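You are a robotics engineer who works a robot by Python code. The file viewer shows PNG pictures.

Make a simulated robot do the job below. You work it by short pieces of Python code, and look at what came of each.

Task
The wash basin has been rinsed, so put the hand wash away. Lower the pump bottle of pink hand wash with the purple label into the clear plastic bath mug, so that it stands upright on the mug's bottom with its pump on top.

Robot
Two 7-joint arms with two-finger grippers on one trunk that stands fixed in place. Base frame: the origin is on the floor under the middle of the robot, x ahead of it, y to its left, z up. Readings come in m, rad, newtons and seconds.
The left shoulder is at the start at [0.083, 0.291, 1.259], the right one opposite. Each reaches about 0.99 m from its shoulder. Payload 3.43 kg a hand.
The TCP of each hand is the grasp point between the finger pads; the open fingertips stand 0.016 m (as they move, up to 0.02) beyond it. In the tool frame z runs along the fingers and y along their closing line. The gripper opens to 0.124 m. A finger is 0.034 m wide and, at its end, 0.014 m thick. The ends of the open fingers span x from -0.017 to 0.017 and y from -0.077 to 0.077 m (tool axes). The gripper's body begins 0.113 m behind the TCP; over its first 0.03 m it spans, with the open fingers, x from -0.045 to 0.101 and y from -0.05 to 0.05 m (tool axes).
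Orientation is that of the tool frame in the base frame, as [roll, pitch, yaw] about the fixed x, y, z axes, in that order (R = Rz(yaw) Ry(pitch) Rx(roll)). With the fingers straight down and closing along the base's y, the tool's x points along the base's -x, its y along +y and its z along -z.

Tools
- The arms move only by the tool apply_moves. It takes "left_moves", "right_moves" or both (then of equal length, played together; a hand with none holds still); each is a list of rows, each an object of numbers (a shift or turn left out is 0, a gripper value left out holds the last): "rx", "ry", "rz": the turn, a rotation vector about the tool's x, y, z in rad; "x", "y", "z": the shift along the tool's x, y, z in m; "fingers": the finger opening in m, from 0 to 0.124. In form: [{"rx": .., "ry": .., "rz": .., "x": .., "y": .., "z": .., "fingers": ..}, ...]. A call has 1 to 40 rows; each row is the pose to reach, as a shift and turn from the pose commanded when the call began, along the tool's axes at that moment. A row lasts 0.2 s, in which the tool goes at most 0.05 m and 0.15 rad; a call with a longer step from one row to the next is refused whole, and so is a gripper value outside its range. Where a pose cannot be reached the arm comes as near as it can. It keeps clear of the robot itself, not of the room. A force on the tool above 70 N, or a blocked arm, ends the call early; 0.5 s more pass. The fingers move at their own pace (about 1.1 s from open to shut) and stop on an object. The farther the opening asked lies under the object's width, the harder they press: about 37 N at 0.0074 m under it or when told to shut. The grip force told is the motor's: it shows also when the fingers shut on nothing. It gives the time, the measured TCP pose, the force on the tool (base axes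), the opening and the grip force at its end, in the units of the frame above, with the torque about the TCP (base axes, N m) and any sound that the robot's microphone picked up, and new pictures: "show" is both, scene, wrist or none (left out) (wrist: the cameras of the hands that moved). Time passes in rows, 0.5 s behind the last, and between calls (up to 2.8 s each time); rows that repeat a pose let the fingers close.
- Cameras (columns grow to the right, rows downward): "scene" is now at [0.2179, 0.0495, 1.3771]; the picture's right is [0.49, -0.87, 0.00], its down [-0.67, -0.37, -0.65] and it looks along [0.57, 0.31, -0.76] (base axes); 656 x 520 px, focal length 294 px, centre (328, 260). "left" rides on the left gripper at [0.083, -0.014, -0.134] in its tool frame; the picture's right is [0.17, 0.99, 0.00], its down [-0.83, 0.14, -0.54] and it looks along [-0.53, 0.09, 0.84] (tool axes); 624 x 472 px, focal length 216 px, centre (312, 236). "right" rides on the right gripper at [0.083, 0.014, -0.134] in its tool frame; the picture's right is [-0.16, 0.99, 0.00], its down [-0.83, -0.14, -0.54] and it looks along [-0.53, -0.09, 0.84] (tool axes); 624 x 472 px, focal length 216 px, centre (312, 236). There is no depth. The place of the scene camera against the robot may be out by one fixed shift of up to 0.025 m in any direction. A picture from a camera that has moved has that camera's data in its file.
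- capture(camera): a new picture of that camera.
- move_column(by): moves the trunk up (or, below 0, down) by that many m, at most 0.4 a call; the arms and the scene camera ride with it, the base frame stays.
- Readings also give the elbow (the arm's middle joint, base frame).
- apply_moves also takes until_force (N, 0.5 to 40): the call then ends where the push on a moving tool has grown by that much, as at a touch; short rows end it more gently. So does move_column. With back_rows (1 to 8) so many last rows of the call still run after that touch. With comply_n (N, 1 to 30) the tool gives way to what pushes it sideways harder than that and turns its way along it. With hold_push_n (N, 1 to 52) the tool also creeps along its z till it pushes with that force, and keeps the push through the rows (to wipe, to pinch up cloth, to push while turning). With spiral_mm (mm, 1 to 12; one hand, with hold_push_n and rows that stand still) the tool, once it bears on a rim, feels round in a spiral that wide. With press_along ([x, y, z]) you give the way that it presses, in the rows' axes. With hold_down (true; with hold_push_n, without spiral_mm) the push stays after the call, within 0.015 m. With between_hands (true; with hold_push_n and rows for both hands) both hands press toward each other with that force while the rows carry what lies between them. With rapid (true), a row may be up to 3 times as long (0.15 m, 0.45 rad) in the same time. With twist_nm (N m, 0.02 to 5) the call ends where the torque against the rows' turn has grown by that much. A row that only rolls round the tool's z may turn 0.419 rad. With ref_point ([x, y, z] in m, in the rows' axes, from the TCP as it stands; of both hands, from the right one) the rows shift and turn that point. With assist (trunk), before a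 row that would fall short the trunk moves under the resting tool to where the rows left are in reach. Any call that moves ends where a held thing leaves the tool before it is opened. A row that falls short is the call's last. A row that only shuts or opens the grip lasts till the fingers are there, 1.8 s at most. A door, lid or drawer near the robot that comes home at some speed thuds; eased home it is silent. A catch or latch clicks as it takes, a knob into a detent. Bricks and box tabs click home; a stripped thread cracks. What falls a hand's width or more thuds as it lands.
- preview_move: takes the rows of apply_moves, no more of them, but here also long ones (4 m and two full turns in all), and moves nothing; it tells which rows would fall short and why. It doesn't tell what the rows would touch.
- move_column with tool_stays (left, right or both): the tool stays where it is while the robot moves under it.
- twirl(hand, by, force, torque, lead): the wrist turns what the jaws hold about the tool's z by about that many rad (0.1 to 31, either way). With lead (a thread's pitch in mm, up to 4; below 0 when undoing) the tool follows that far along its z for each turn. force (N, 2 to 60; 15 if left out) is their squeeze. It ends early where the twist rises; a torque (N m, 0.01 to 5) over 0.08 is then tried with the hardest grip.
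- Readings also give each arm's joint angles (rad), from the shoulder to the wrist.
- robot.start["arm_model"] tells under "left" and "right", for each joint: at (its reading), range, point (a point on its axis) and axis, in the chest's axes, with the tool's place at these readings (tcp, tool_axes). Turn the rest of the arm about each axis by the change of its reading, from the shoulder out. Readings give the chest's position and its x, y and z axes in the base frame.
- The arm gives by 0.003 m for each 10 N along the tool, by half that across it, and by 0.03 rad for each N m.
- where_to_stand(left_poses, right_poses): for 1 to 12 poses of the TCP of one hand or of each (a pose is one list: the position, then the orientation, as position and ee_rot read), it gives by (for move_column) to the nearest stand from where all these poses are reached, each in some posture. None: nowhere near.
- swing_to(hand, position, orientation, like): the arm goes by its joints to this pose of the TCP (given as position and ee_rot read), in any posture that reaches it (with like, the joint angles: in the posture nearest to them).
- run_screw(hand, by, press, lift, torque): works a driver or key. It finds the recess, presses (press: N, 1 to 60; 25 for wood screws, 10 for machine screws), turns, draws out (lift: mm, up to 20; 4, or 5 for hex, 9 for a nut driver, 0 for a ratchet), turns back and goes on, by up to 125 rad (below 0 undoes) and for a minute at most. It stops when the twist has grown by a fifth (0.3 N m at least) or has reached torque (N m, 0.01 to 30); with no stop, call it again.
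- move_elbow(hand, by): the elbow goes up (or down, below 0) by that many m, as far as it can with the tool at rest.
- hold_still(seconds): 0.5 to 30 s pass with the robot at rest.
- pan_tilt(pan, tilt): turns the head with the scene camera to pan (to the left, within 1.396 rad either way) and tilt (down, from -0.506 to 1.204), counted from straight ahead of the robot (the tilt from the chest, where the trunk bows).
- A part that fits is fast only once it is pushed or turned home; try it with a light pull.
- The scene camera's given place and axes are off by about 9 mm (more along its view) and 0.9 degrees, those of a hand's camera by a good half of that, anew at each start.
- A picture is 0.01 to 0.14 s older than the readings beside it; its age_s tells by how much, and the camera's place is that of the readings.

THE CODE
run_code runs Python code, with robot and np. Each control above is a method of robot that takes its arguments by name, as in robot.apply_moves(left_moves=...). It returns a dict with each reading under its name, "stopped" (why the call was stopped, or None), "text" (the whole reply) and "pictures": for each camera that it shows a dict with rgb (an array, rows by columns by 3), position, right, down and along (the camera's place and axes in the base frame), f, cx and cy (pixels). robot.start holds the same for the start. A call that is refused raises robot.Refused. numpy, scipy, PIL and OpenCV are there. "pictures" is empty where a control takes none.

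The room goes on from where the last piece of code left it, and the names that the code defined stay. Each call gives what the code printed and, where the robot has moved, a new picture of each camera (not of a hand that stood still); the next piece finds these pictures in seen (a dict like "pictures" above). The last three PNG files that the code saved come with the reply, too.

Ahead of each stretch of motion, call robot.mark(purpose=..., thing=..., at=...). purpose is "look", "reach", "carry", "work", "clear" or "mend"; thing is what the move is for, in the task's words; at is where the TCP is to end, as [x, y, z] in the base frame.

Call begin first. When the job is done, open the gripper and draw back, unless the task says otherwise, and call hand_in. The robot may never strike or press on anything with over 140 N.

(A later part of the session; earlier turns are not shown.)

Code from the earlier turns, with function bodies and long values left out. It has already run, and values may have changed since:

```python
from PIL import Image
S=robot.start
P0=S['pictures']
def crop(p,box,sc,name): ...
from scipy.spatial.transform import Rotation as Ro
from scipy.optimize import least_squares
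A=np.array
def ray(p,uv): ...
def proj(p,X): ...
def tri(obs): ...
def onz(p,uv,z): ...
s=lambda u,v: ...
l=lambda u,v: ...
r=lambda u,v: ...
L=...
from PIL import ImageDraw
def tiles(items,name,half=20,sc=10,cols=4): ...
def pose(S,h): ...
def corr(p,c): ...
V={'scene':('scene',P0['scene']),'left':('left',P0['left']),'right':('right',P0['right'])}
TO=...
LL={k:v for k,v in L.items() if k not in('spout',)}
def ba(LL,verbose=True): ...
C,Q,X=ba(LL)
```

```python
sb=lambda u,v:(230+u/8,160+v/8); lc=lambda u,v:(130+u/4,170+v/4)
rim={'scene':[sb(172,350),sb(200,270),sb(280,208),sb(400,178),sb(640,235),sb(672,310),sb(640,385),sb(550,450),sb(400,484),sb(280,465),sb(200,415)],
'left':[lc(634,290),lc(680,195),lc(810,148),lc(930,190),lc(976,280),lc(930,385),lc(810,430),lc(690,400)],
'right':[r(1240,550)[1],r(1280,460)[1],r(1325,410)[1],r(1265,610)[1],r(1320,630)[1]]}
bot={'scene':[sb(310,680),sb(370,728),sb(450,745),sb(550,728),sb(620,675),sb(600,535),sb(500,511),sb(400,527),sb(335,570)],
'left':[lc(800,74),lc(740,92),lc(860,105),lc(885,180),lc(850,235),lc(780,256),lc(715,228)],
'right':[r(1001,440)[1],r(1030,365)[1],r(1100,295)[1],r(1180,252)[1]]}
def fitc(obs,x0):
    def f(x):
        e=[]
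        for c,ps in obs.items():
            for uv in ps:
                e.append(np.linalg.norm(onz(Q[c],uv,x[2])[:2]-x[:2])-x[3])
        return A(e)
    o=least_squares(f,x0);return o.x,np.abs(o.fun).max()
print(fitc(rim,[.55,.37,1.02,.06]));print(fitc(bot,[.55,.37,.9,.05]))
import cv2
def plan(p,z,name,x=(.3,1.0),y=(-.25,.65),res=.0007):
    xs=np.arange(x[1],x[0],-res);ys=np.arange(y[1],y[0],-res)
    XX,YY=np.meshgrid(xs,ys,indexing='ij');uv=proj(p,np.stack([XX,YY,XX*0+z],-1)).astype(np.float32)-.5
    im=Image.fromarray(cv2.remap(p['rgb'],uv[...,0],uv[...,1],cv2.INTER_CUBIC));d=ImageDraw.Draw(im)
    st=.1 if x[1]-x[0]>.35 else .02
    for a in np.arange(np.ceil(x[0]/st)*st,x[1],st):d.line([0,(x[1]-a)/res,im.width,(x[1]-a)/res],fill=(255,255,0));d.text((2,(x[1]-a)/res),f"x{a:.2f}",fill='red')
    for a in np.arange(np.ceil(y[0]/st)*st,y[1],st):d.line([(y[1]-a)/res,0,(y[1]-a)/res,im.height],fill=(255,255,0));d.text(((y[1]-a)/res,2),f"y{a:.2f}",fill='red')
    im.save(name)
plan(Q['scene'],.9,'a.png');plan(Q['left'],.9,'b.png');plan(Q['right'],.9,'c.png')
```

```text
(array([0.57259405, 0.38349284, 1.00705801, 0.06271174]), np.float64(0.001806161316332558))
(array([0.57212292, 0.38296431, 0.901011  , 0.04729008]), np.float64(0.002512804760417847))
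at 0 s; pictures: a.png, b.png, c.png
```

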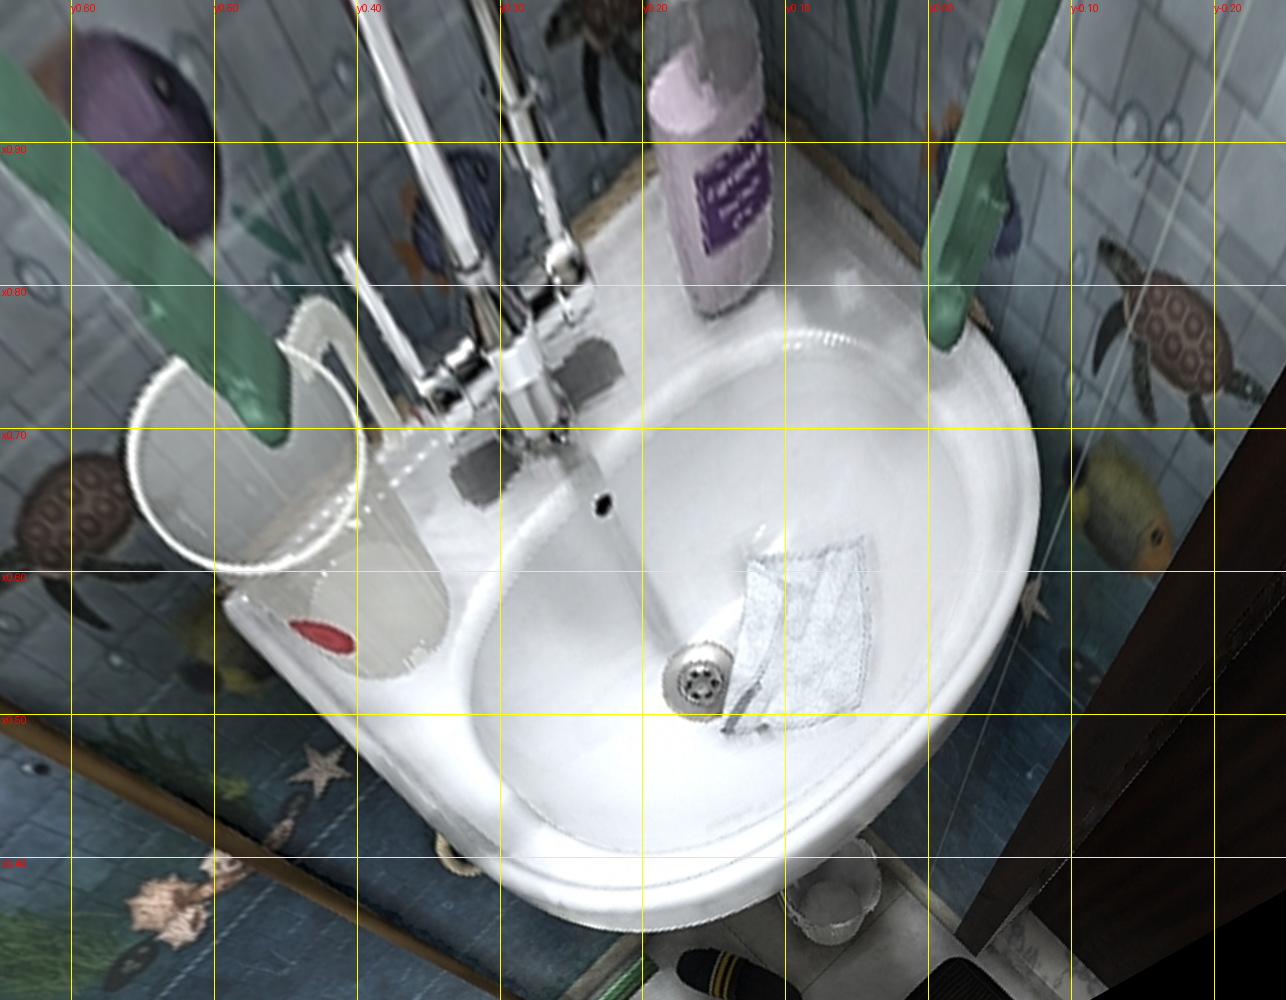

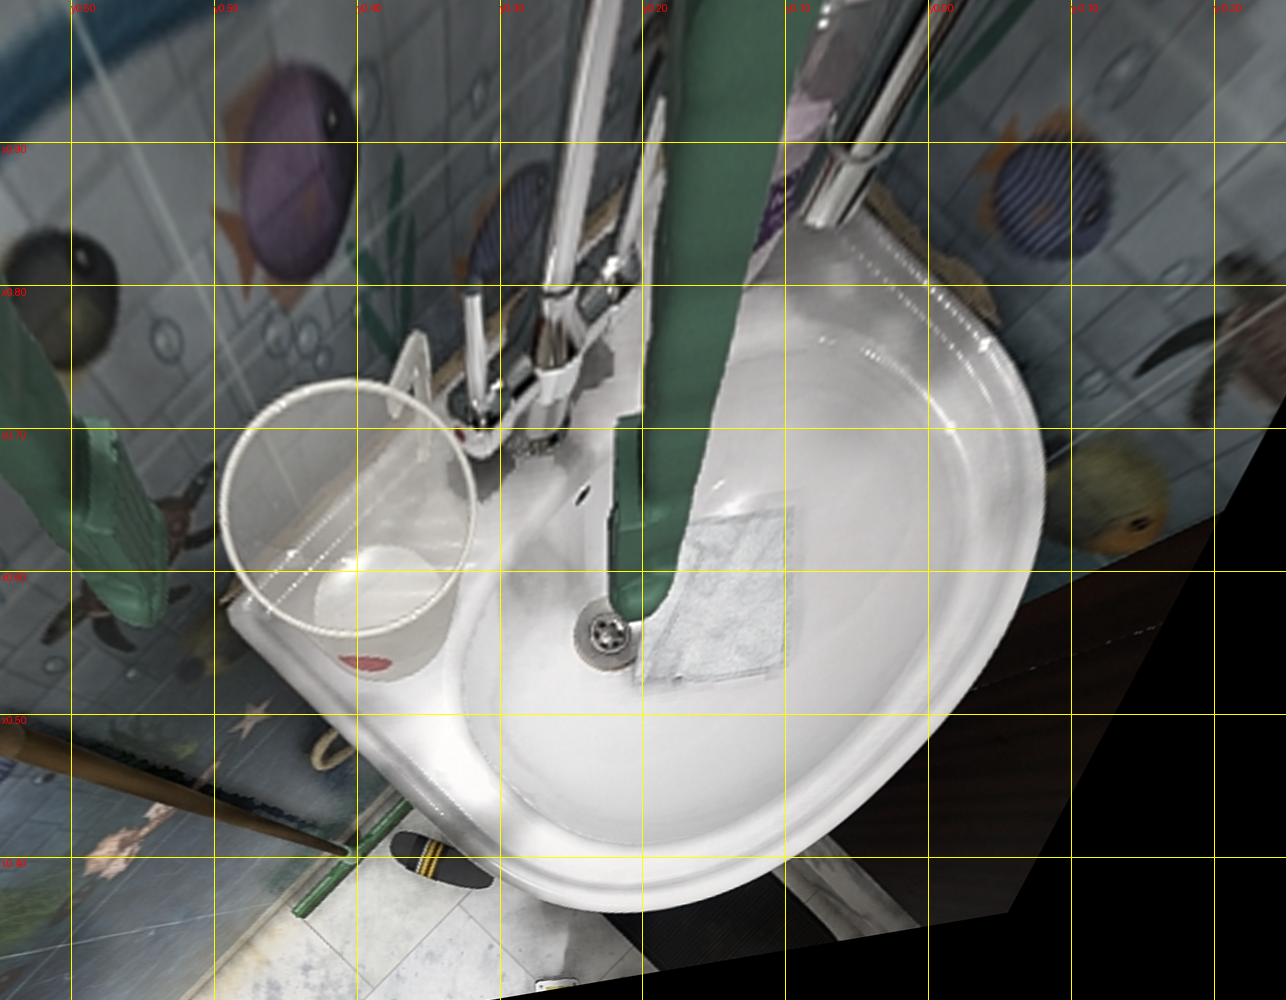

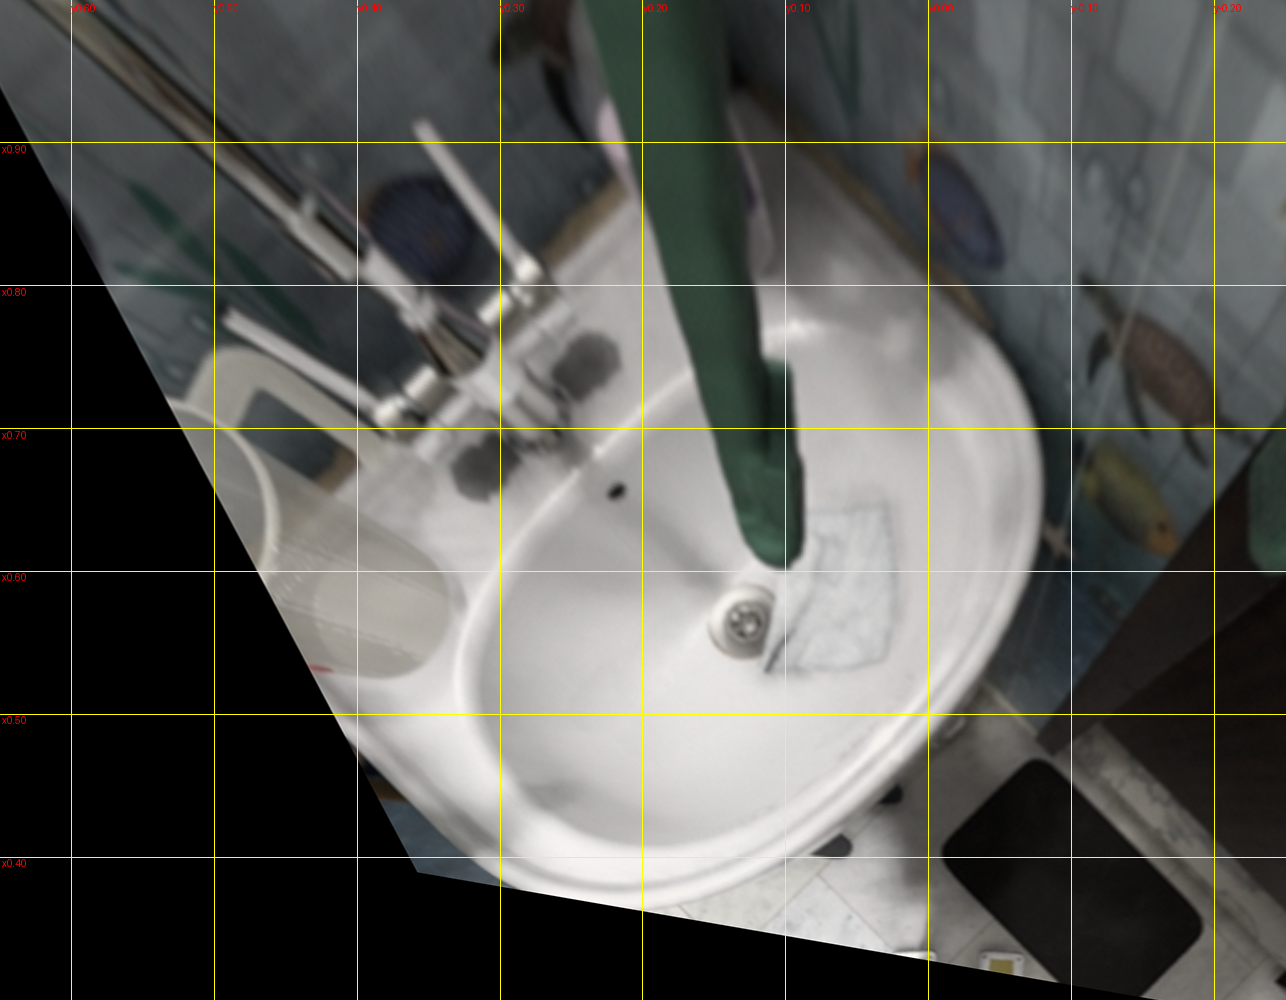

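```python
th=np.radians(46);nw=A([np.cos(th),np.sin(th),0]);tw=A([np.sin(th),-np.cos(th),0]);ez=A([0,0,1.])
def W(X):return np.round([X@tw,X@nw,X[2]],4)
def B(t,n,z):return t*tw+n*nw+z*ez
def onpl(p,uv,n,c):
    o,d=ray(p,uv);return o+d*(c-o@n)/(d@n)
a=onpl(Q['scene'],(590.7,47.3),tw,.587);print(a,W(a))
for uv in[(432.3,24.3),(501.7,57.3)]:print(W(onz(Q['scene'],uv,a[2])))
print(W(onpl(Q['scene'],(541.5,82),tw,.587)), W(onpl(Q['scene'],(154,8),nw,.754)))
robot.mark(purpose="look",thing="hand wash bottle and the shelf over it",at=list(S['right_position']))
R1=robot.pan_tilt(pan=0.3,tilt=0.42)
P1=R1['pictures']['scene'];print({a:b for a,b in P1.items() if a!='rgb'})
crop(P1,(0,0,656,520),2,'a.png')
```

```text
[ 0.80665278 -0.00970629  1.25074122] [0.587  0.5534 1.2507]
[0.4585 0.7568 1.2507]
[0.4454 0.5567 1.2507]
[0.587  0.6033 1.1927] [0.0222 0.754  1.2979]
{'position': array([0.2501, 0.0377, 1.4288]), 'right': array([ 0.2969, -0.9549,  0.    ]), 'down': array([-0.3914, -0.1217, -0.9121]), 'along': array([ 0.871 ,  0.2708, -0.4099]), 'f': 294.0, 'cx': 328.0, 'cy': 260.0, 'age_s': 0.101}
at 1 s; pictures: scene, a.png
```

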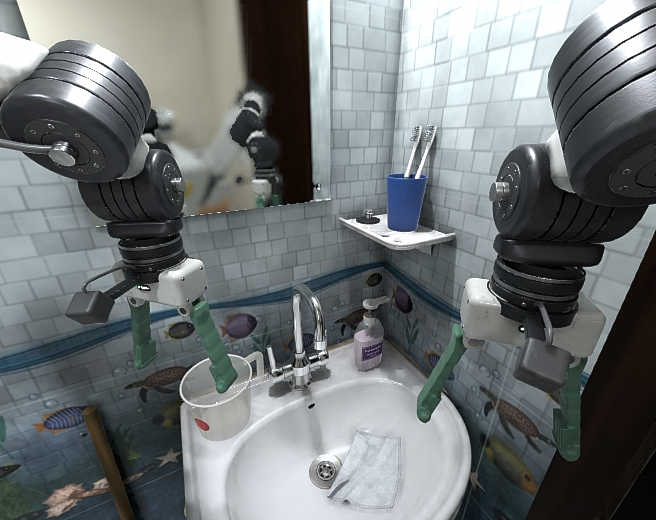

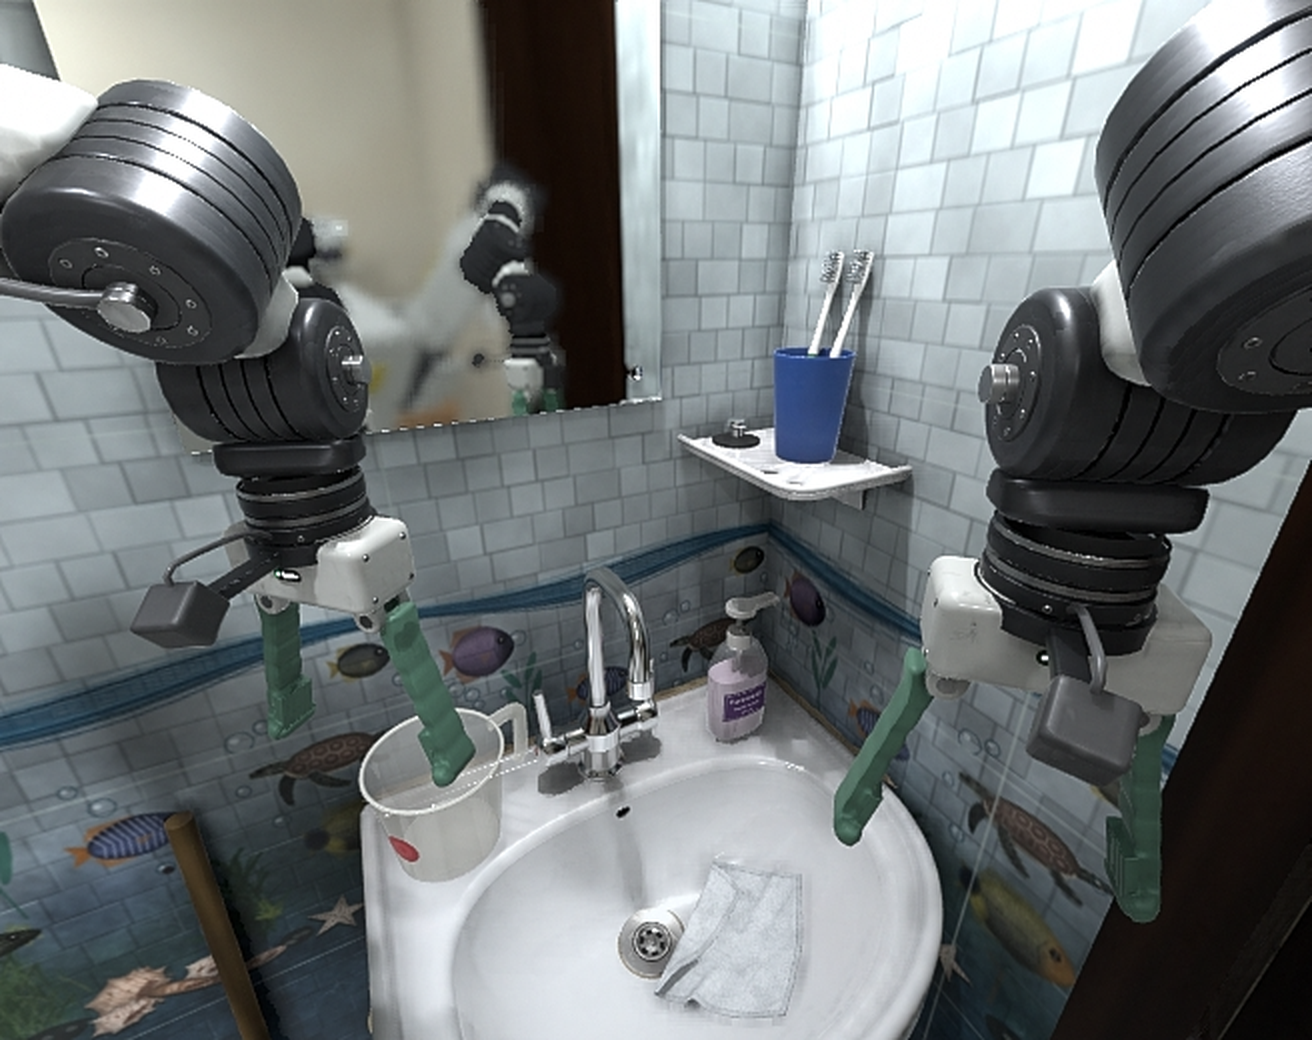

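```python
crop(P1,(335,285,405,380),12,'a.png')
crop(P1,(170,270,350,450),6,'b.png')
sa=lambda u,v:(390+u/8,120+v/8)
for uv in[(182,755),(215,778),(280,781),(350,765),(400,730)]:print('foot',W(onz(Q['scene'],sa(*uv),.901)))
for nm,uv in dict(headtop=(440,190),headlow=(432,222),stemfoot=(415,295),collartop=(407,315),collarlow=(392,375),liquid=(355,495),nozzle=(620,175),liqL=(226,500),liqR=(487,480)).items():
    print(nm,W(onpl(Q['scene'],sa(*uv),nw,.664)))
```

```text
foot [0.4491 0.662  0.901 ]
foot [0.4536 0.6494 0.901 ]
foot [0.4714 0.6423 0.901 ]
foot [0.495  0.6425 0.901 ]
foot [0.5178 0.6524 0.901 ]
headtop [0.4835 0.664  1.074 ]
headlow [0.4839 0.664  1.0654]
stemfoot [0.4854 0.664  1.045 ]
collartop [0.4848 0.664  1.0394]
collarlow [0.4857 0.664  1.0217]
liquid [0.4853 0.664  0.9842]
nozzle [0.5371 0.664  1.0693]
liqL [0.4436 0.664  0.9913]
liqR [0.5285 0.664  0.9802]
at 1 s; pictures: a.png, b.png
```

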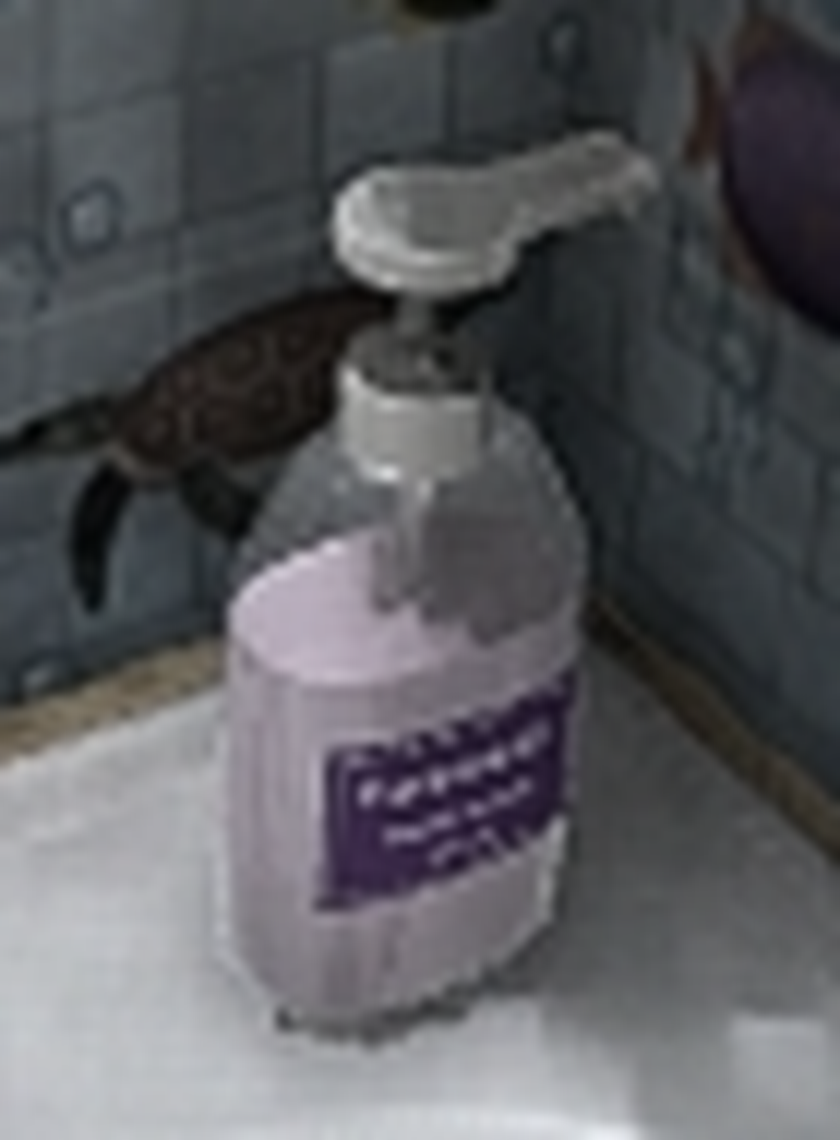

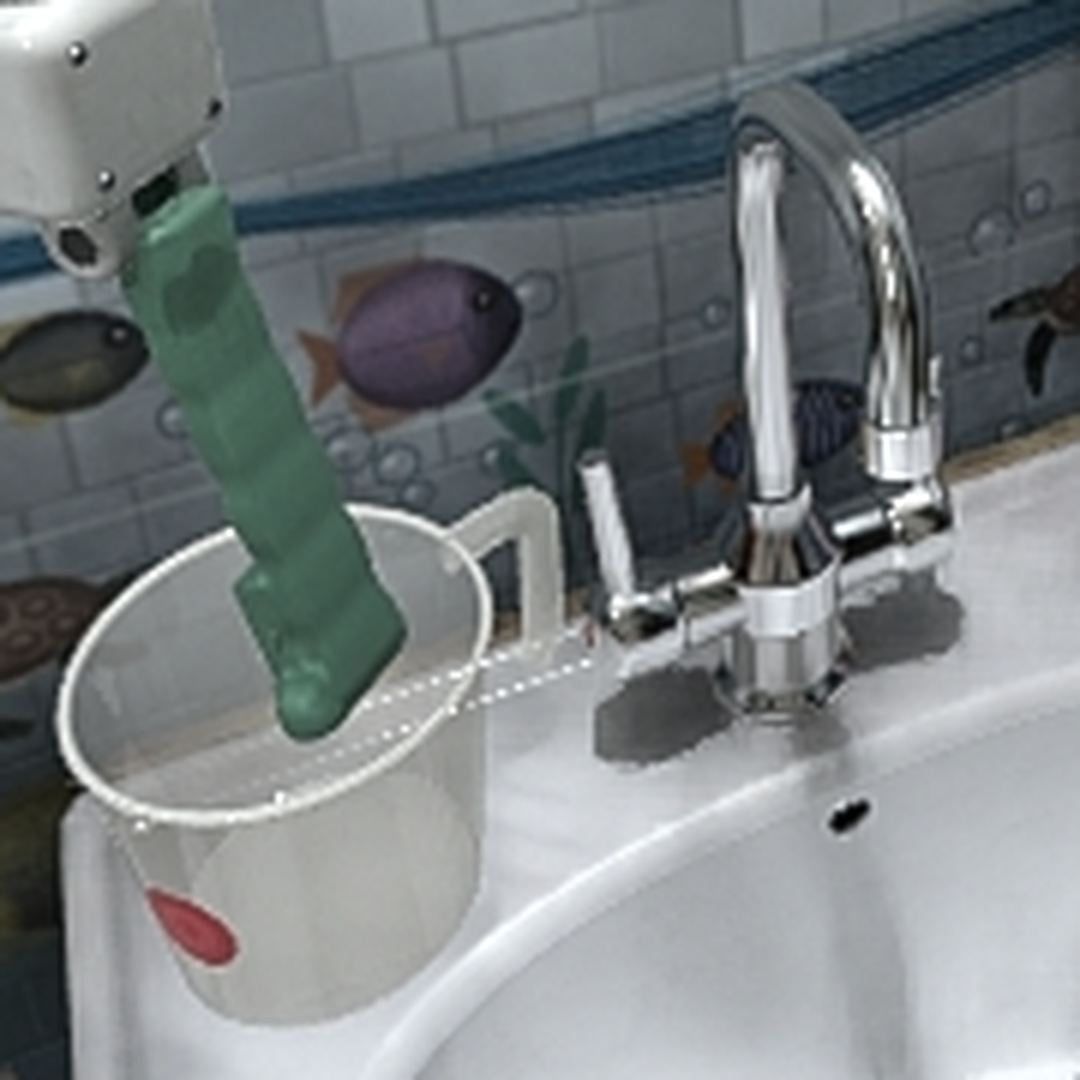

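```python
AM=S['arm_model']
def fk(h,q,St=S):
    m=AM[h];R=np.eye(3);t=np.zeros(3);pts=[]
    for i in range(7):
        p=A(m['point'][i]);ax=A(m['axis'][i]);ax=ax/np.linalg.norm(ax);pts.append(R@p+t)
        Ri=Ro.from_rotvec(ax*(q[i]-m['at'][i])).as_matrix();t=t+R@(p-Ri@p);R=R@Ri
    Rc=A(St['chest axes']).T;c=A(St['chest position'])
    return Rc@(R@A(m['tcp'])+t)+c,Rc@R@A(m['tool_axes']).T,A(pts)@Rc.T+c
print(fk('right',S['right_joint angles']))
def ori(yaw,p,up=False):
    yaw,p=np.radians([yaw,p]);z=A([np.cos(yaw)*np.cos(p),np.sin(yaw)*np.cos(p),-np.sin(p)]);y=A([-np.sin(yaw),np.cos(yaw),0])*(-1 if up else 1)
    return np.stack([np.cross(y,z),y,z],1)
def ik(h,X,R,q0,St=S,w=.003):
    rg=A(AM[h]['range']);q0=np.clip(q0,rg[:,0]+1e-3,rg[:,1]-1e-3)
    def f(q):
        t,Rq,_=fk(h,q,St);return np.r_[t-X,.3*Ro.from_matrix(R.T@Rq).as_rotvec(),w*(q-q0)]
    o=least_squares(f,q0,bounds=(rg[:,0],rg[:,1]));return o.x,np.linalg.norm(o.fun[:6])
def row(t0,R0,t,R,f=None):
    d=R0.T@(t-t0);v=Ro.from_matrix(R0.T@R).as_rotvec()
    r_=dict(zip(['x','y','z','rx','ry','rz'],map(float,np.r_[d,v])))
    if f is not None:r_['fingers']=float(f)
    return r_
t0,R0=pose(S,'right')
G=B(.485,.664,1.04);M=B(.145,.673,1.043)
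for up in(False,True):
  for yaw in(46,36):
    for p in(10,25,40):
        R=ori(yaw,p,up);q0=A(S['right_joint angles']);
        if up:q0[6]=0
        q,e=ik('right',G,R,q0);q2,e2=ik('right',M,R,q)
        print(up,yaw,p,q.round(2),round(e,3),W(fk('right',q)[2][3]),W(fk('right',q)[2][4]),q2.round(2),round(e2,3))
R=ori(46,20)
print(robot.preview_move(right_moves=[row(t0,R0,G-.12*R[:,2],R),row(t0,R0,G,R)])['text'])
print(tri([(Q['scene'],s(738,535)[1]),(Q['left'],l(383,797)[1]),(Q['right'],r(965,825)[1])]))
```

```text
(array([ 0.51083486, -0.04259876,  1.13803791]), array([[-1.00003422, -0.00137709,  0.00170636],
       [-0.00128874,  0.99999873,  0.001013  ],
       [-0.00170774,  0.00106103, -1.00003441]]), array([[ 0.0833204 , -0.215794  ,  1.260224  ],
       [ 0.0833504 , -0.290794  ,  1.260224  ],
       [ 0.15914805, -0.29752577,  1.34707335],
       [ 0.34970162, -0.28607886,  1.53976982],
       [ 0.45592964, -0.05009393,  1.44161884],
       [ 0.51036486, -0.04284697,  1.38305429],
       [ 0.51048867, -0.04279128,  1.32808246]]))
False 46 10 [ 2.59 -0.4  -2.57  1.54 -0.38 -0.89 -3.  ] 0.144 [0.3747 0.1892 1.4033] [0.3341 0.3626 1.1914] [ 2.51 -0.4  -1.99  1.81 -0.86 -1.07 -3.  ] 0.158
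False 46 25 [ 2.69 -0.4  -2.57  1.52 -0.33 -0.56 -3.  ] 0.147 [0.3635 0.1784 1.4338] [0.339  0.3694 1.235 ] [ 2.7  -0.4  -2.04  1.76 -0.64 -0.69 -3.  ] 0.152
False 46 40 [ 2.75 -0.4  -2.57  1.46 -0.28 -0.22 -3.  ] 0.156 [0.3554 0.1705 1.4522] [0.3445 0.3823 1.2744] [ 2.82 -0.4  -2.1   1.68 -0.46 -0.32 -3.  ] 0.153
False 36 10 [ 2.55 -0.4  -2.57  1.49 -0.44 -0.88 -3.  ] 0.102 [0.3793 0.1936 1.3883] [0.3371 0.372  1.181 ] [ 2.38 -0.4  -1.93  1.75 -1.02 -1.15 -3.  ] 0.145
False 36 25 [ 2.65 -0.4  -2.57  1.47 -0.38 -0.55 -3.  ] 0.105 [0.3687 0.1834 1.4207] [0.3427 0.379  1.2266] [ 2.59 -0.4  -1.97  1.71 -0.8  -0.75 -3.  ] 0.138
False 36 40 [ 2.71 -0.4  -2.57  1.4  -0.33 -0.2  -3.  ] 0.115 [0.361  0.1759 1.4398] [0.3491 0.3919 1.2671] [ 2.72 -0.4  -2.03  1.64 -0.63 -0.38 -3.  ] 0.139
True 46 10 [ 2.23 -0.04 -2.48  1.21  0.42 -0.42 -1.01] 0.0 [0.5148 0.1393 1.2877] [0.5129 0.3537 1.1127] [ 2.06 -0.4  -2.04  1.34  0.07 -0.92 -1.22] 0.0
True 46 25 [ 2.36 -0.07 -2.43  1.21  0.09 -0.21 -0.84] 0.0 [0.5    0.143  1.3369] [0.4976 0.3757 1.1872] [ 2.07 -0.4  -1.77  1.29 -0.48 -0.77 -1.05] 0.0
True 46 40 [ 2.42 -0.15 -2.4   1.07 -0.16  0.11 -0.74] 0.0 [0.4692 0.1593 1.3586] [0.4791 0.4111 1.244 ] [ 1.93 -0.4  -1.42  1.18 -0.84 -0.71 -1.23] 0.022
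True 36 10 [ 2.32 -0.15 -2.57  1.28  0.25 -0.68 -0.75] 0.0 [0.4783 0.1633 1.3179] [0.4673 0.3661 1.1298] [ 1.7  -0.4  -1.79  1.27  0.38 -1.05 -1.92] 0.003
True 36 25 [ 2.43 -0.17 -2.49  1.26 -0.05 -0.38 -0.58] 0.0 [0.4653 0.1618 1.359 ] [0.4528 0.3865 1.1979] [ 1.67 -0.4  -1.46  1.29 -0.23 -1.11 -1.71] 0.008
True 36 40 [ 2.46 -0.22 -2.42  1.11 -0.27 -0.01 -0.55] 0.0 [0.4456 0.17   1.3706] [0.442  0.4188 1.2495] [ 1.82 -0.4  -1.34  1.23 -0.84 -0.94 -1.22] 0.042
right hand would fall short: row 1, 2 (row 1: joint 1, 7 at its end (1 is at the shoulder); short by 0.226 m and 1.292 rad; another posture of the arm reaches the last pose; with assist the robot looks for a place from which the rows are in reach)
(array([0.62879443, 0.19556379, 1.08004912]), [[0.5, 0.9], [0.2, 0.8], [1.3, 0.1]])
at 1 s; pictures: scene
```

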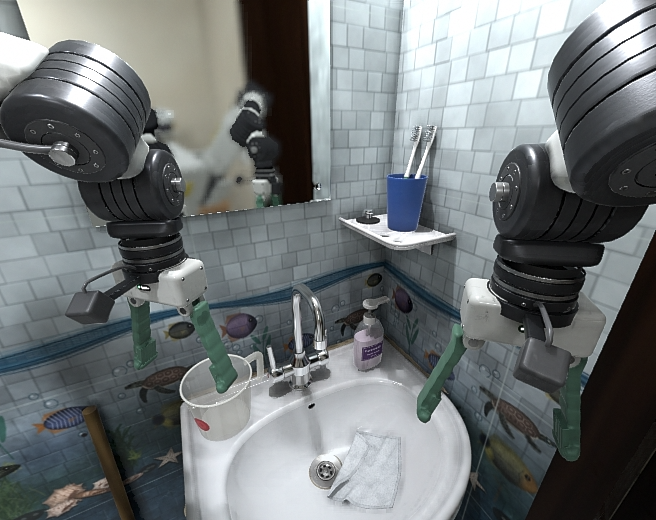

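```python
for uv in[(437,437),(444,455),(478,442),(520,510),(455,460),(490,515)]:print(uv,W(onz(Q['scene'],uv,0.0)))
for uv in[(281,140),(290,148),(265,160),(118,58),(130,35),(128,28)]:print('r',uv,W(onz(Q['right'],uv,0.0)))
# vertical edge of the frame from two cameras
def vline(p,a,b):
    o,d1=ray(p,a);_,d2=ray(p,b);n=np.cross(d1,d2);n/=np.linalg.norm(n);return n,n@o
n1,c1=vline(Q['scene'],(437,437),(623,290));n2,c2=vline(Q['right'],(290,148),(240,259))
print(n1,n2,W(np.linalg.solve(A([n1,n2,ez]),[c1,c2,1.0])))
print('spout',W(A([0.6288,0.1956,1.08])))
V['s1']=('scene',P1)
m=lambda u,v:('s1',(170+u/6,270+v/6))
LL['overflow'].append(m(848,817));LL['lever'].append(m(594,457));LL['pfish'].append(m(482,299));LL['dfish'].append(m(120,339));LL['red'].append(m(192,928));LL['collar'].append(('s1',(335+416/12,285+402/12)));LL['drain'].append(('s1',(325.8,470.5)));LL['star'].append(('s1',(170.3,457.3)))
TO+= [('s1','left',0,-1,m(308,708)[1]),('s1','left',1,-1,m(77,243)[1]),('s1','right',0,1,(424.7,414.5))]
C,Q,X=ba(LL)
def draw(p,lines,box,sc,name):
    im=Image.fromarray(p['rgb']).crop(box);im=im.resize((im.width*sc,im.height*sc),Image.BICUBIC);d=ImageDraw.Draw(im)
    for ln in lines:
        uv=(proj(p,A(ln))-box[:2])*sc;d.line([tuple(x) for x in uv],fill=(255,0,0))
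    im.save(name)
def ell(c,a,b=None,u=tw,v=nw):
    b=b or a;return [c+a*np.cos(k)*u+b*np.sin(k)*v for k in np.linspace(0,2*np.pi,49)]
t,R=pose(S,'left');ls=[]
for z in(-.11,-.15,-.19,-.245):ls.append([t+R@A([x,y,z]) for x,y in[(.035,.065),(.035,-.065),(-.035,-.065),(-.035,.065),(.035,.065)]])
ls.append([t+R@A([x,-.014,z]) for x,z in[(.083,-.134),(.12,-.134),(.12,-.17),(.083,-.17),(.083,-.134)]])
ls.append(ell(t+R@A([0,0,-.245]),.06,u=A(Q['s1']['right']),v=A(Q['s1']['down'])))
ls.append(ell(fk('left',S['left_joint angles'])[2][4],.07,u=A(Q['s1']['right']),v=A(Q['s1']['down'])))
tap=[B(.318,.684,.9)]+[B(.318,.631+.053*np.cos(k),1.125+.053*np.sin(k)) for k in np.linspace(0,np.pi,12)]+[B(.318,.578,1.08)]
draw(Q['s1'],ls+[tap],(0,0,400,460),3,'a.png');draw(Q['left'],[tap],(100,200,400,440),4,'b.png')
```

```text
(437, 437) [0.5697 0.3016 0.    ]
(444, 455) [0.564  0.2396 0.    ]
(478, 442) [0.7163 0.2393 0.    ]
(520, 510) [0.732  0.0191 0.    ]
(455, 460) [0.5958 0.2131 0.    ]
(490, 515) [0.6231 0.0377 0.    ]
r (281, 140) [0.5796 0.2424 0.    ]
r (290, 148) [0.5872 0.3041 0.    ]
r (265, 160) [0.7227 0.2196 0.    ]
r (118, 58) [ 0.6976 -0.5479  0.    ]
r (130, 35) [ 0.5819 -0.5171  0.    ]
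r (128, 28) [ 0.5624 -0.5285  0.    ]
[-0.50182023 -0.86497035  0.00165564] [-6.13206111e-01 -7.89922656e-01 -6.80626784e-04] [0.5563 0.3    1.    ]
spout [0.3164 0.5775 1.08  ]
{'scene': [-0.0191, 0.0078, 0.0047, 0.0158, -0.0161, 0.0026], 'left': [-0.0068, -0.0014, 0.0, -0.001, -0.0027, -0.0012], 'right': [0.0012, -0.0024, -0.0029, 0.0002, -0.0007, 0.0016]} [[ 0.008   0.0696  0.009 ]
 [ 0.0112  0.0381 -0.1029]] 24.76881276586871
drain [0.6165 0.1869 0.7666] [[1.1, -0.2], [0.5, 0.3], [0.9, -0.3], [0.6, 0.5]]
overflow [0.6724 0.2363 0.876 ] [[-0.1, 0.2], [0.2, -0.1], [0.3, -0.1], [1.0, -0.3]]
lever [0.6618 0.3209 1.0252] [[-0.6, -0.5], [-0.1, -1.1], [-0.0, 0.4], [0.2, -0.0]]
pfish [0.6916 0.3762 1.0565] [[-0.5, -1.5], [0.1, -0.2], [1.2, 0.4]]
dfish [0.6122 0.4612 1.0782] [[0.1, -0.1], [0.0, -0.3], [0.0, -0.4]]
star [0.5407 0.5293 0.7612] [[-0.1, 0.4], [-0.7, 0.6], [-0.7, -0.1]]
c1 [0.6998 0.0447 0.82  ] [[-0.8, -0.0], [-0.2, -0.3], [-0.3, 0.7]]
c2 [0.5702 0.0456 0.8074] [[-0.6, -0.0], [-0.2, 0.3], [-0.4, -0.1]]
c3 [0.5679 0.1639 0.7725] [[-0.6, 0.3], [-0.3, 0.6], [-0.1, -0.0]]
red [0.5185 0.3835 0.9511] [[0.1, 0.4], [-0.1, 0.1], [-0.2, -0.3]]
mop [0.4217 0.5863 0.0833] [[0.4, -0.1], [0.3, -0.2]]
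star2 [ 0.7014 -0.1144  0.754 ] [[-0.2, -0.2], [-0.4, -0.1]]
collar [0.8098 0.1424 1.0305] [[-0.7, 0.1], [-0.0, 0.4], [0.6, 0.2]]
[[0.1, -0.7], [0.4, -0.4], [0.1, 0.3], [0.7, 3.3], [1.0, -0.6], [0.4, 0.0], [-0.3, 0.6], [-0.0, -0.8], [-0.0, 0.3], [-0.3, -0.2], [-0.6, 0.8], [-0.3, -0.1], [-0.1, 0.4], [0.0, -0.2], [0.2, 0.1], [0.4, -2.0], [-0.7, -1.2], [2.1, 0.8]]
at 1 s; pictures: a.png, b.png
```

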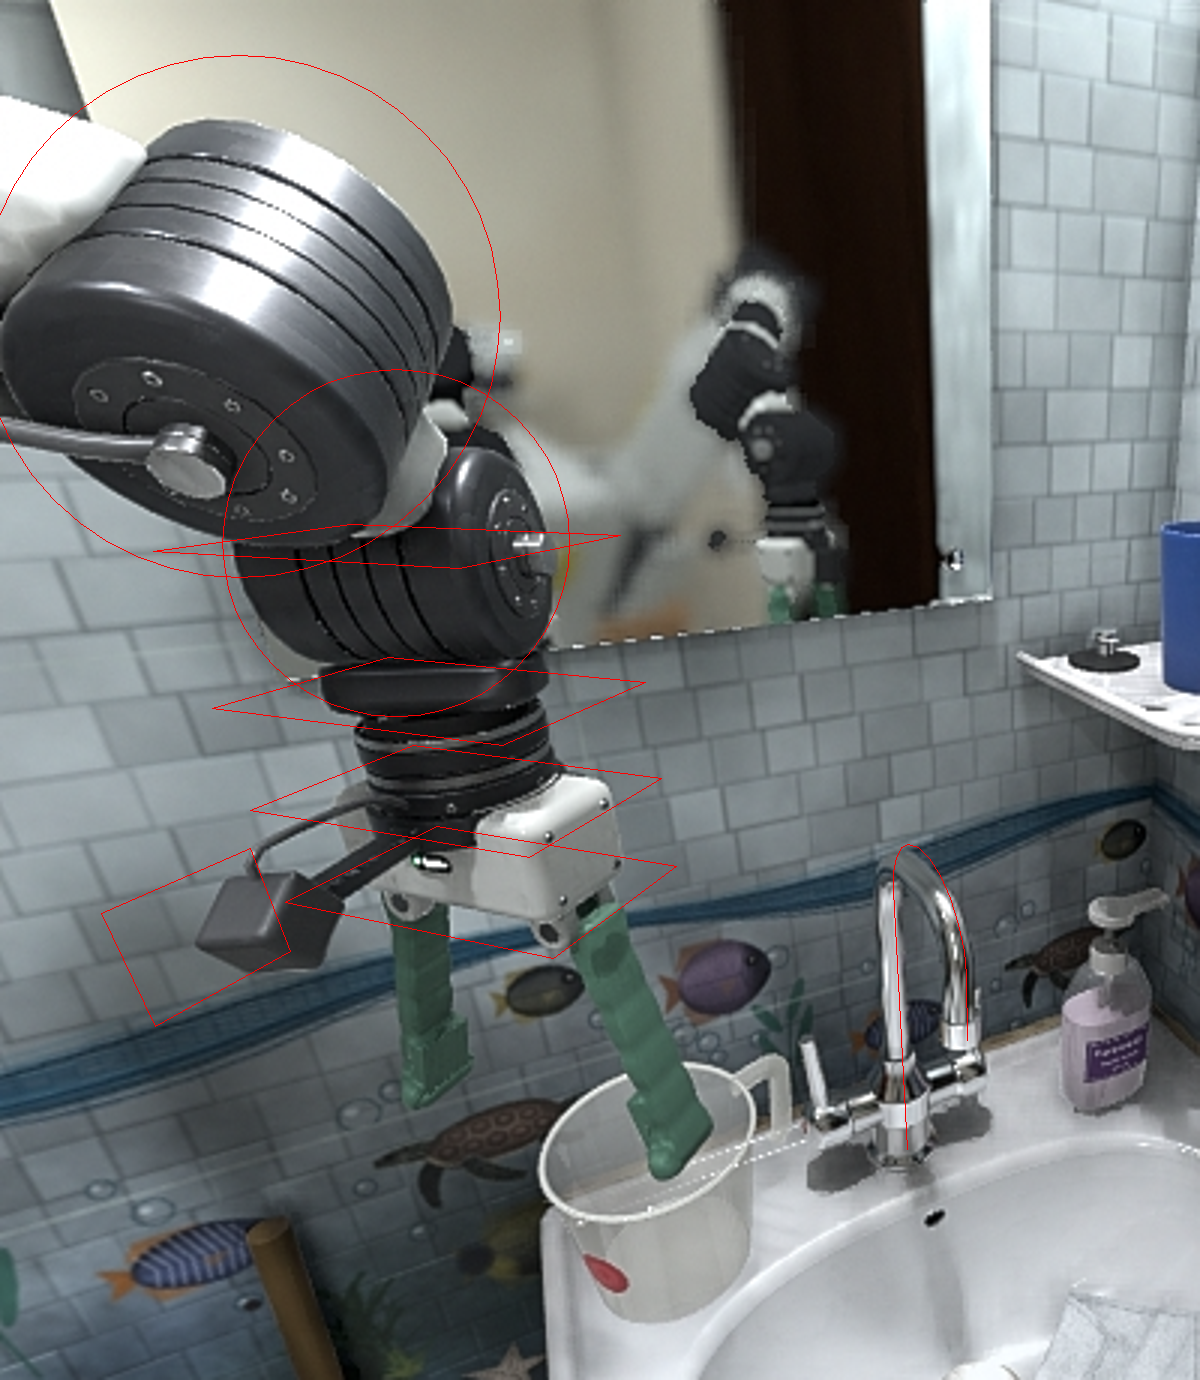

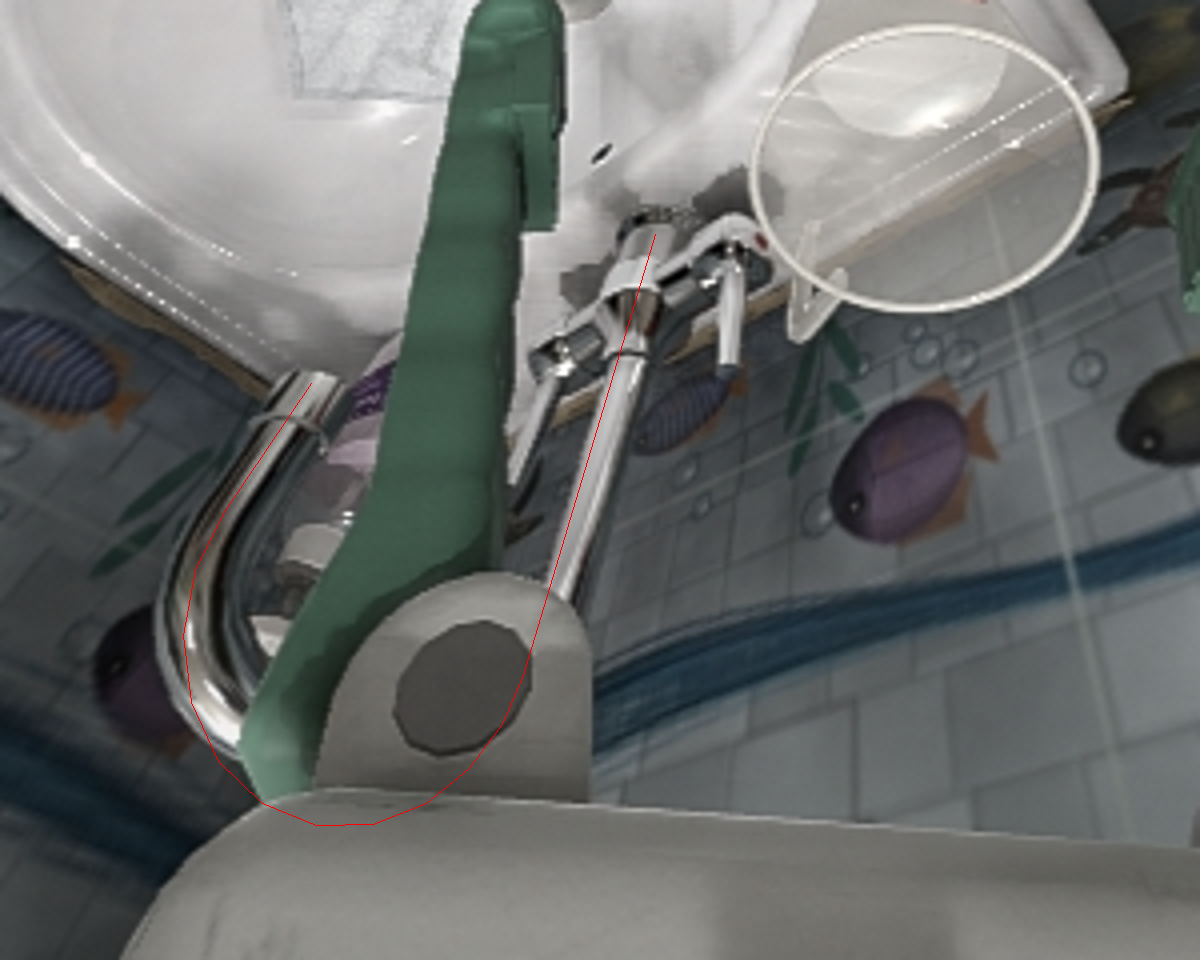

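```python
def dbox(P,lo,hi):
    w=np.stack([P@tw,P@nw,P[:,2]],1);d=np.maximum(np.maximum(A(lo)-w,w-A(hi)),0);return np.linalg.norm(d,axis=1)
tapP=np.vstack([np.linspace(a,b,8) for a,b in zip(tap[:-1],tap[1:])]+[np.linspace(B(k,.69,.95),B(k,.69,1.025),5) for k in(.253,.385)]+[np.linspace(tap[0],tap[1],20)])
def spheres(h,q,St=S,op=.124):
    t,R,p=fk(h,q,St);o=[]
    for a in np.linspace(p[2],p[3],6):o.append((a,.07))
    for a in np.linspace(p[3],p[4],10):o.append((a,.055))
    o+=[(p[4],.062),(p[5],.06),(p[6],.05)]
    for y in(-1,1):
        o+=[(t+R@A([0,.03*y,-.135]),.04)]
        for k in np.linspace(0,1,5):o.append((t+R@A([0,y*(.04+(op/2+.004-.04)*k),-.1+.1*k]),.02))
    o+=[(t+R@A([.085,.014*(1 if h=='right' else -1),-.138]),.025),(t+R@A([.06,.01,-.16]),.025)]
    return A([a for a,b in o]),A([b for a,b in o])
def clear(h,q,St=S,op=.124):
    P,r_=spheres(h,q,St,op)
    return dict(frame=(dbox(P,[.555,.225,0],[1,.305,3])-r_).min(),rwall=(dbox(P,[.585,.3,0],[1,1,3])-r_).min(),door=(.68-P@tw-r_).min(),back=(.745-P@nw-r_).min(),shelf=min((dbox(P,[.44,.55,1.23],[1,1,1.5])-r_).min(),(dbox(P,[.5,.595,1.19],[1,.72,1.25])-r_).min()),tap=(np.linalg.norm(P[:,None]-tapP,axis=2).min(1)-r_-.012).min())
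def fmt(d):return ' '.join(f"{k}{v:.3f}" for k,v in d.items())
def manifold(X,R,op=.07):
    rg=A(AM['right']['range']);q=A([2.4,-.1,-2.4,1.3,0,-.4,-.6])
    for q3 in np.arange(-2.56,-.5,.3):
        def f(q):
            t,Rq,_=fk('right',q);return np.r_[t-X,.3*Ro.from_matrix(R.T@Rq).as_rotvec(),.1*(q[2]-q3)]
        o=least_squares(f,q,bounds=(rg[:,0],rg[:,1]));q=o.x
        if np.linalg.norm(o.fun)<.004:print('  ',q.round(2),W(fk('right',q)[2][3]).round(2),fmt(clear('right',q,op=op)))
for yaw in(24,30,35):
    print('G',yaw);manifold(G,ori(yaw,12,True))
print('mid');manifold(B(.32,.49,1.14),ori(42,12,True))
for yaw in(50,60):
    print('Mup',yaw);manifold(M+[0,0,.14],ori(yaw,12,True))
    print('M',yaw);manifold(M,ori(yaw,12,True))
```

```text
G 24
   [ 2.39 -0.31 -2.56  1.28 -0.2  -0.79 -0.31] [0.42 0.19 1.34] frame0.066 rwall0.044 door0.139 back0.046 shelf0.050 tap0.035
   [ 2.23 -0.12 -2.26  1.28 -0.1  -0.83 -0.79] [0.49 0.16 1.29] frame0.024 rwall0.044 door0.124 back0.046 shelf0.050 tap0.035
   [ 2.03  0.01 -1.96  1.29  0.02 -0.84 -1.26] [0.52 0.13 1.22] frame0.012 rwall0.044 door0.091 back0.046 shelf0.050 tap0.035
   [ 1.81  0.05 -1.66  1.28  0.13 -0.82 -1.7 ] [0.52 0.11 1.15] frame0.015 rwall0.044 door0.090 back0.046 shelf0.050 tap0.035
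   [ 1.6   0.03 -1.36  1.28  0.21 -0.78 -2.11] [0.49 0.1  1.08] frame0.038 rwall0.044 door0.115 back0.046 shelf0.050 tap0.035
   [ 1.4  -0.06 -1.06  1.28  0.25 -0.72 -2.5 ] [0.45 0.1  1.03] frame0.075 rwall0.044 door0.139 back0.046 shelf0.050 tap0.035
   [ 1.23 -0.2  -0.76  1.28  0.26 -0.66 -2.89] [0.38 0.1  0.99] frame0.121 rwall0.044 door0.139 back0.046 shelf0.050 tap0.035
G 30
   [ 2.37 -0.22 -2.56  1.3   0.03 -0.74 -0.53] [0.45 0.18 1.34] frame0.044 rwall0.043 door0.138 back0.050 shelf0.045 tap0.034
   [ 2.21 -0.05 -2.26  1.3   0.06 -0.73 -0.96] [0.51 0.15 1.28] frame0.013 rwall0.043 door0.104 back0.050 shelf0.045 tap0.034
   [ 2.02  0.06 -1.96  1.3   0.09 -0.71 -1.34] [0.53 0.12 1.22] frame-0.001 rwall0.043 door0.078 back0.050 shelf0.045 tap0.034
   [ 1.82  0.1  -1.66  1.3   0.1  -0.69 -1.69] [0.53 0.1  1.15] frame0.004 rwall0.043 door0.077 back0.050 shelf0.045 tap0.034
   [ 1.62  0.08 -1.36  1.3   0.1  -0.66 -2.04] [0.51 0.09 1.09] frame0.020 rwall0.043 door0.098 back0.050 shelf0.045 tap0.034
   [ 1.43  0.01 -1.06  1.3   0.08 -0.64 -2.38] [0.47 0.09 1.04] frame0.049 rwall0.043 door0.138 back0.050 shelf0.045 tap0.034
   [ 1.27 -0.13 -0.76  1.3   0.06 -0.63 -2.75] [0.41 0.09 1.  ] frame0.085 rwall0.043 door0.138 back0.050 shelf0.045 tap0.034
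G 35
   [ 2.34 -0.17 -2.56  1.29  0.18 -0.66 -0.69] [0.47 0.17 1.33] frame0.031 rwall0.042 door0.137 back0.054 shelf0.041 tap0.034
   [ 2.19 -0.01 -2.26  1.29  0.16 -0.62 -1.05] [0.52 0.14 1.28] frame-0.000 rwall0.042 door0.091 back0.054 shelf0.041 tap0.034
   [ 2.02  0.09 -1.96  1.29  0.12 -0.59 -1.39] [0.54 0.11 1.22] frame-0.009 rwall0.039 door0.069 back0.054 shelf0.041 tap0.034
   [ 1.83  0.13 -1.66  1.29  0.08 -0.57 -1.69] [0.54 0.09 1.16] frame-0.007 rwall0.042 door0.068 back0.054 shelf0.041 tap0.034
   [ 1.64  0.12 -1.36  1.29  0.03 -0.56 -2.  ] [0.52 0.08 1.1 ] frame0.007 rwall0.042 door0.087 back0.054 shelf0.041 tap0.034
   [ 1.46  0.05 -1.06  1.29 -0.03 -0.56 -2.31] [0.49 0.08 1.05] frame0.030 rwall0.042 door0.124 back0.054 shelf0.041 tap0.034
   [ 1.3  -0.07 -0.76  1.29 -0.09 -0.57 -2.64] [0.43 0.08 1.  ] frame0.057 rwall0.042 door0.137 back0.054 shelf0.041 tap0.034
mid
   [ 2.97 -0.32 -2.55  2.15  0.12 -1.09 -0.28] [0.35 0.12 1.52] frame0.161 rwall0.203 door0.262 back0.232 shelf0.116 tap0.062
   [ 2.65  0.03 -2.26  2.15 -0.01 -1.09 -0.74] [0.5  0.09 1.45] frame0.074 rwall0.155 door0.114 back0.232 shelf0.116 tap0.062
   [ 2.33  0.23 -1.96  2.15 -0.1  -1.09 -1.12] [0.57 0.07 1.34] frame0.064 rwall0.142 door0.039 back0.232 shelf0.116 tap0.062
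   [ 2.01  0.31 -1.66  2.15 -0.16 -1.1  -1.44] [0.59 0.05 1.23] frame0.066 rwall0.143 door0.018 back0.232 shelf0.116 tap0.062
   [ 1.69  0.3  -1.36  2.15 -0.2  -1.12 -1.76] [0.57 0.03 1.12] frame0.079 rwall0.155 door0.038 back0.232 shelf0.116 tap0.062
   [ 1.37  0.2  -1.06  2.15 -0.23 -1.14 -2.14] [0.51 0.02 1.02] frame0.108 rwall0.179 door0.100 back0.232 shelf0.116 tap0.062
   [ 1.02 -0.05 -0.76  2.15 -0.21 -1.16 -2.66] [0.38 0.02 0.93] frame0.160 rwall0.204 door0.230 back0.232 shelf0.116 tap0.062
Mup 50
   [ 2.53 -0.4  -1.96  1.45 -0.31 -0.71 -0.67] [0.37 0.2  1.39] frame0.120 rwall0.172 door0.243 back0.049 shelf0.217 tap0.099
   [ 2.19 -0.3  -1.66  1.45 -0.32 -0.81 -1.18] [0.42 0.2  1.29] frame0.068 rwall0.123 door0.190 back0.049 shelf0.212 tap0.099
   [ 1.83 -0.29 -1.36  1.45 -0.24 -0.9  -1.76] [0.42 0.19 1.17] frame0.074 rwall0.131 door0.195 back0.049 shelf0.206 tap0.099
   [ 1.46 -0.4  -1.08  1.46 -0.06 -0.95 -2.44] [0.35 0.17 1.07] frame0.146 rwall0.201 door0.265 back0.050 shelf0.216 tap0.098
M 50
   [ 2.01 -0.34 -1.96  1.36  0.07 -0.82 -1.35] [0.41 0.2  1.22] frame0.081 rwall0.133 door0.205 back0.049 shelf0.229 tap0.041
   [ 1.69 -0.27 -1.66  1.35  0.15 -0.78 -1.91] [0.41 0.18 1.12] frame0.086 rwall0.147 door0.204 back0.049 shelf0.252 tap0.041
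   [ 1.38 -0.3  -1.36  1.35  0.18 -0.73 -2.41] [0.36 0.14 1.03] frame0.141 rwall0.204 door0.251 back0.049 shelf0.258 tap0.041
   [ 1.12 -0.4  -1.09  1.36  0.17 -0.68 -2.85] [0.29 0.12 0.98] frame0.219 rwall0.280 door0.324 back0.050 shelf0.256 tap0.040
Mup 60
   [ 2.44 -0.29 -1.96  1.46 -0.08 -0.55 -0.95] [0.41 0.19 1.37] frame0.078 rwall0.137 door0.198 back0.043 shelf0.186 tap0.077
   [ 2.16 -0.22 -1.66  1.45 -0.21 -0.59 -1.33] [0.45 0.19 1.28] frame0.044 rwall0.108 door0.163 back0.043 shelf0.179 tap0.077
   [ 1.87 -0.22 -1.36  1.45 -0.31 -0.66 -1.72] [0.44 0.18 1.19] frame0.052 rwall0.116 door0.169 back0.043 shelf0.175 tap0.077
   [ 1.58 -0.31 -1.06  1.44 -0.37 -0.75 -2.15] [0.39 0.17 1.1 ] frame0.102 rwall0.161 door0.219 back0.043 shelf0.177 tap0.077
M 60
   [ 2.25 -0.4  -2.26  1.35  0.2  -0.63 -1.03] [0.39 0.21 1.29] frame0.097 rwall0.145 door0.221 back0.043 shelf0.199 tap0.041
   [ 2.   -0.27 -1.96  1.35  0.13 -0.58 -1.44] [0.43 0.19 1.21] frame0.059 rwall0.118 door0.180 back0.043 shelf0.206 tap0.041
   [ 1.74 -0.21 -1.66  1.35  0.04 -0.55 -1.83] [0.43 0.17 1.13] frame0.064 rwall0.130 door0.177 back0.043 shelf0.217 tap0.041
   [ 1.49 -0.23 -1.36  1.35 -0.05 -0.56 -2.21] [0.4  0.15 1.06] frame0.104 rwall0.171 door0.210 back0.043 shelf0.231 tap0.041
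   [ 1.23 -0.32 -1.06  1.35 -0.14 -0.58 -2.61] [0.34 0.12 1.  ] frame0.171 rwall0.235 door0.274 back0.043 shelf0.234 tap0.041
at 1 s; pictures: none, as the robot has not moved
```

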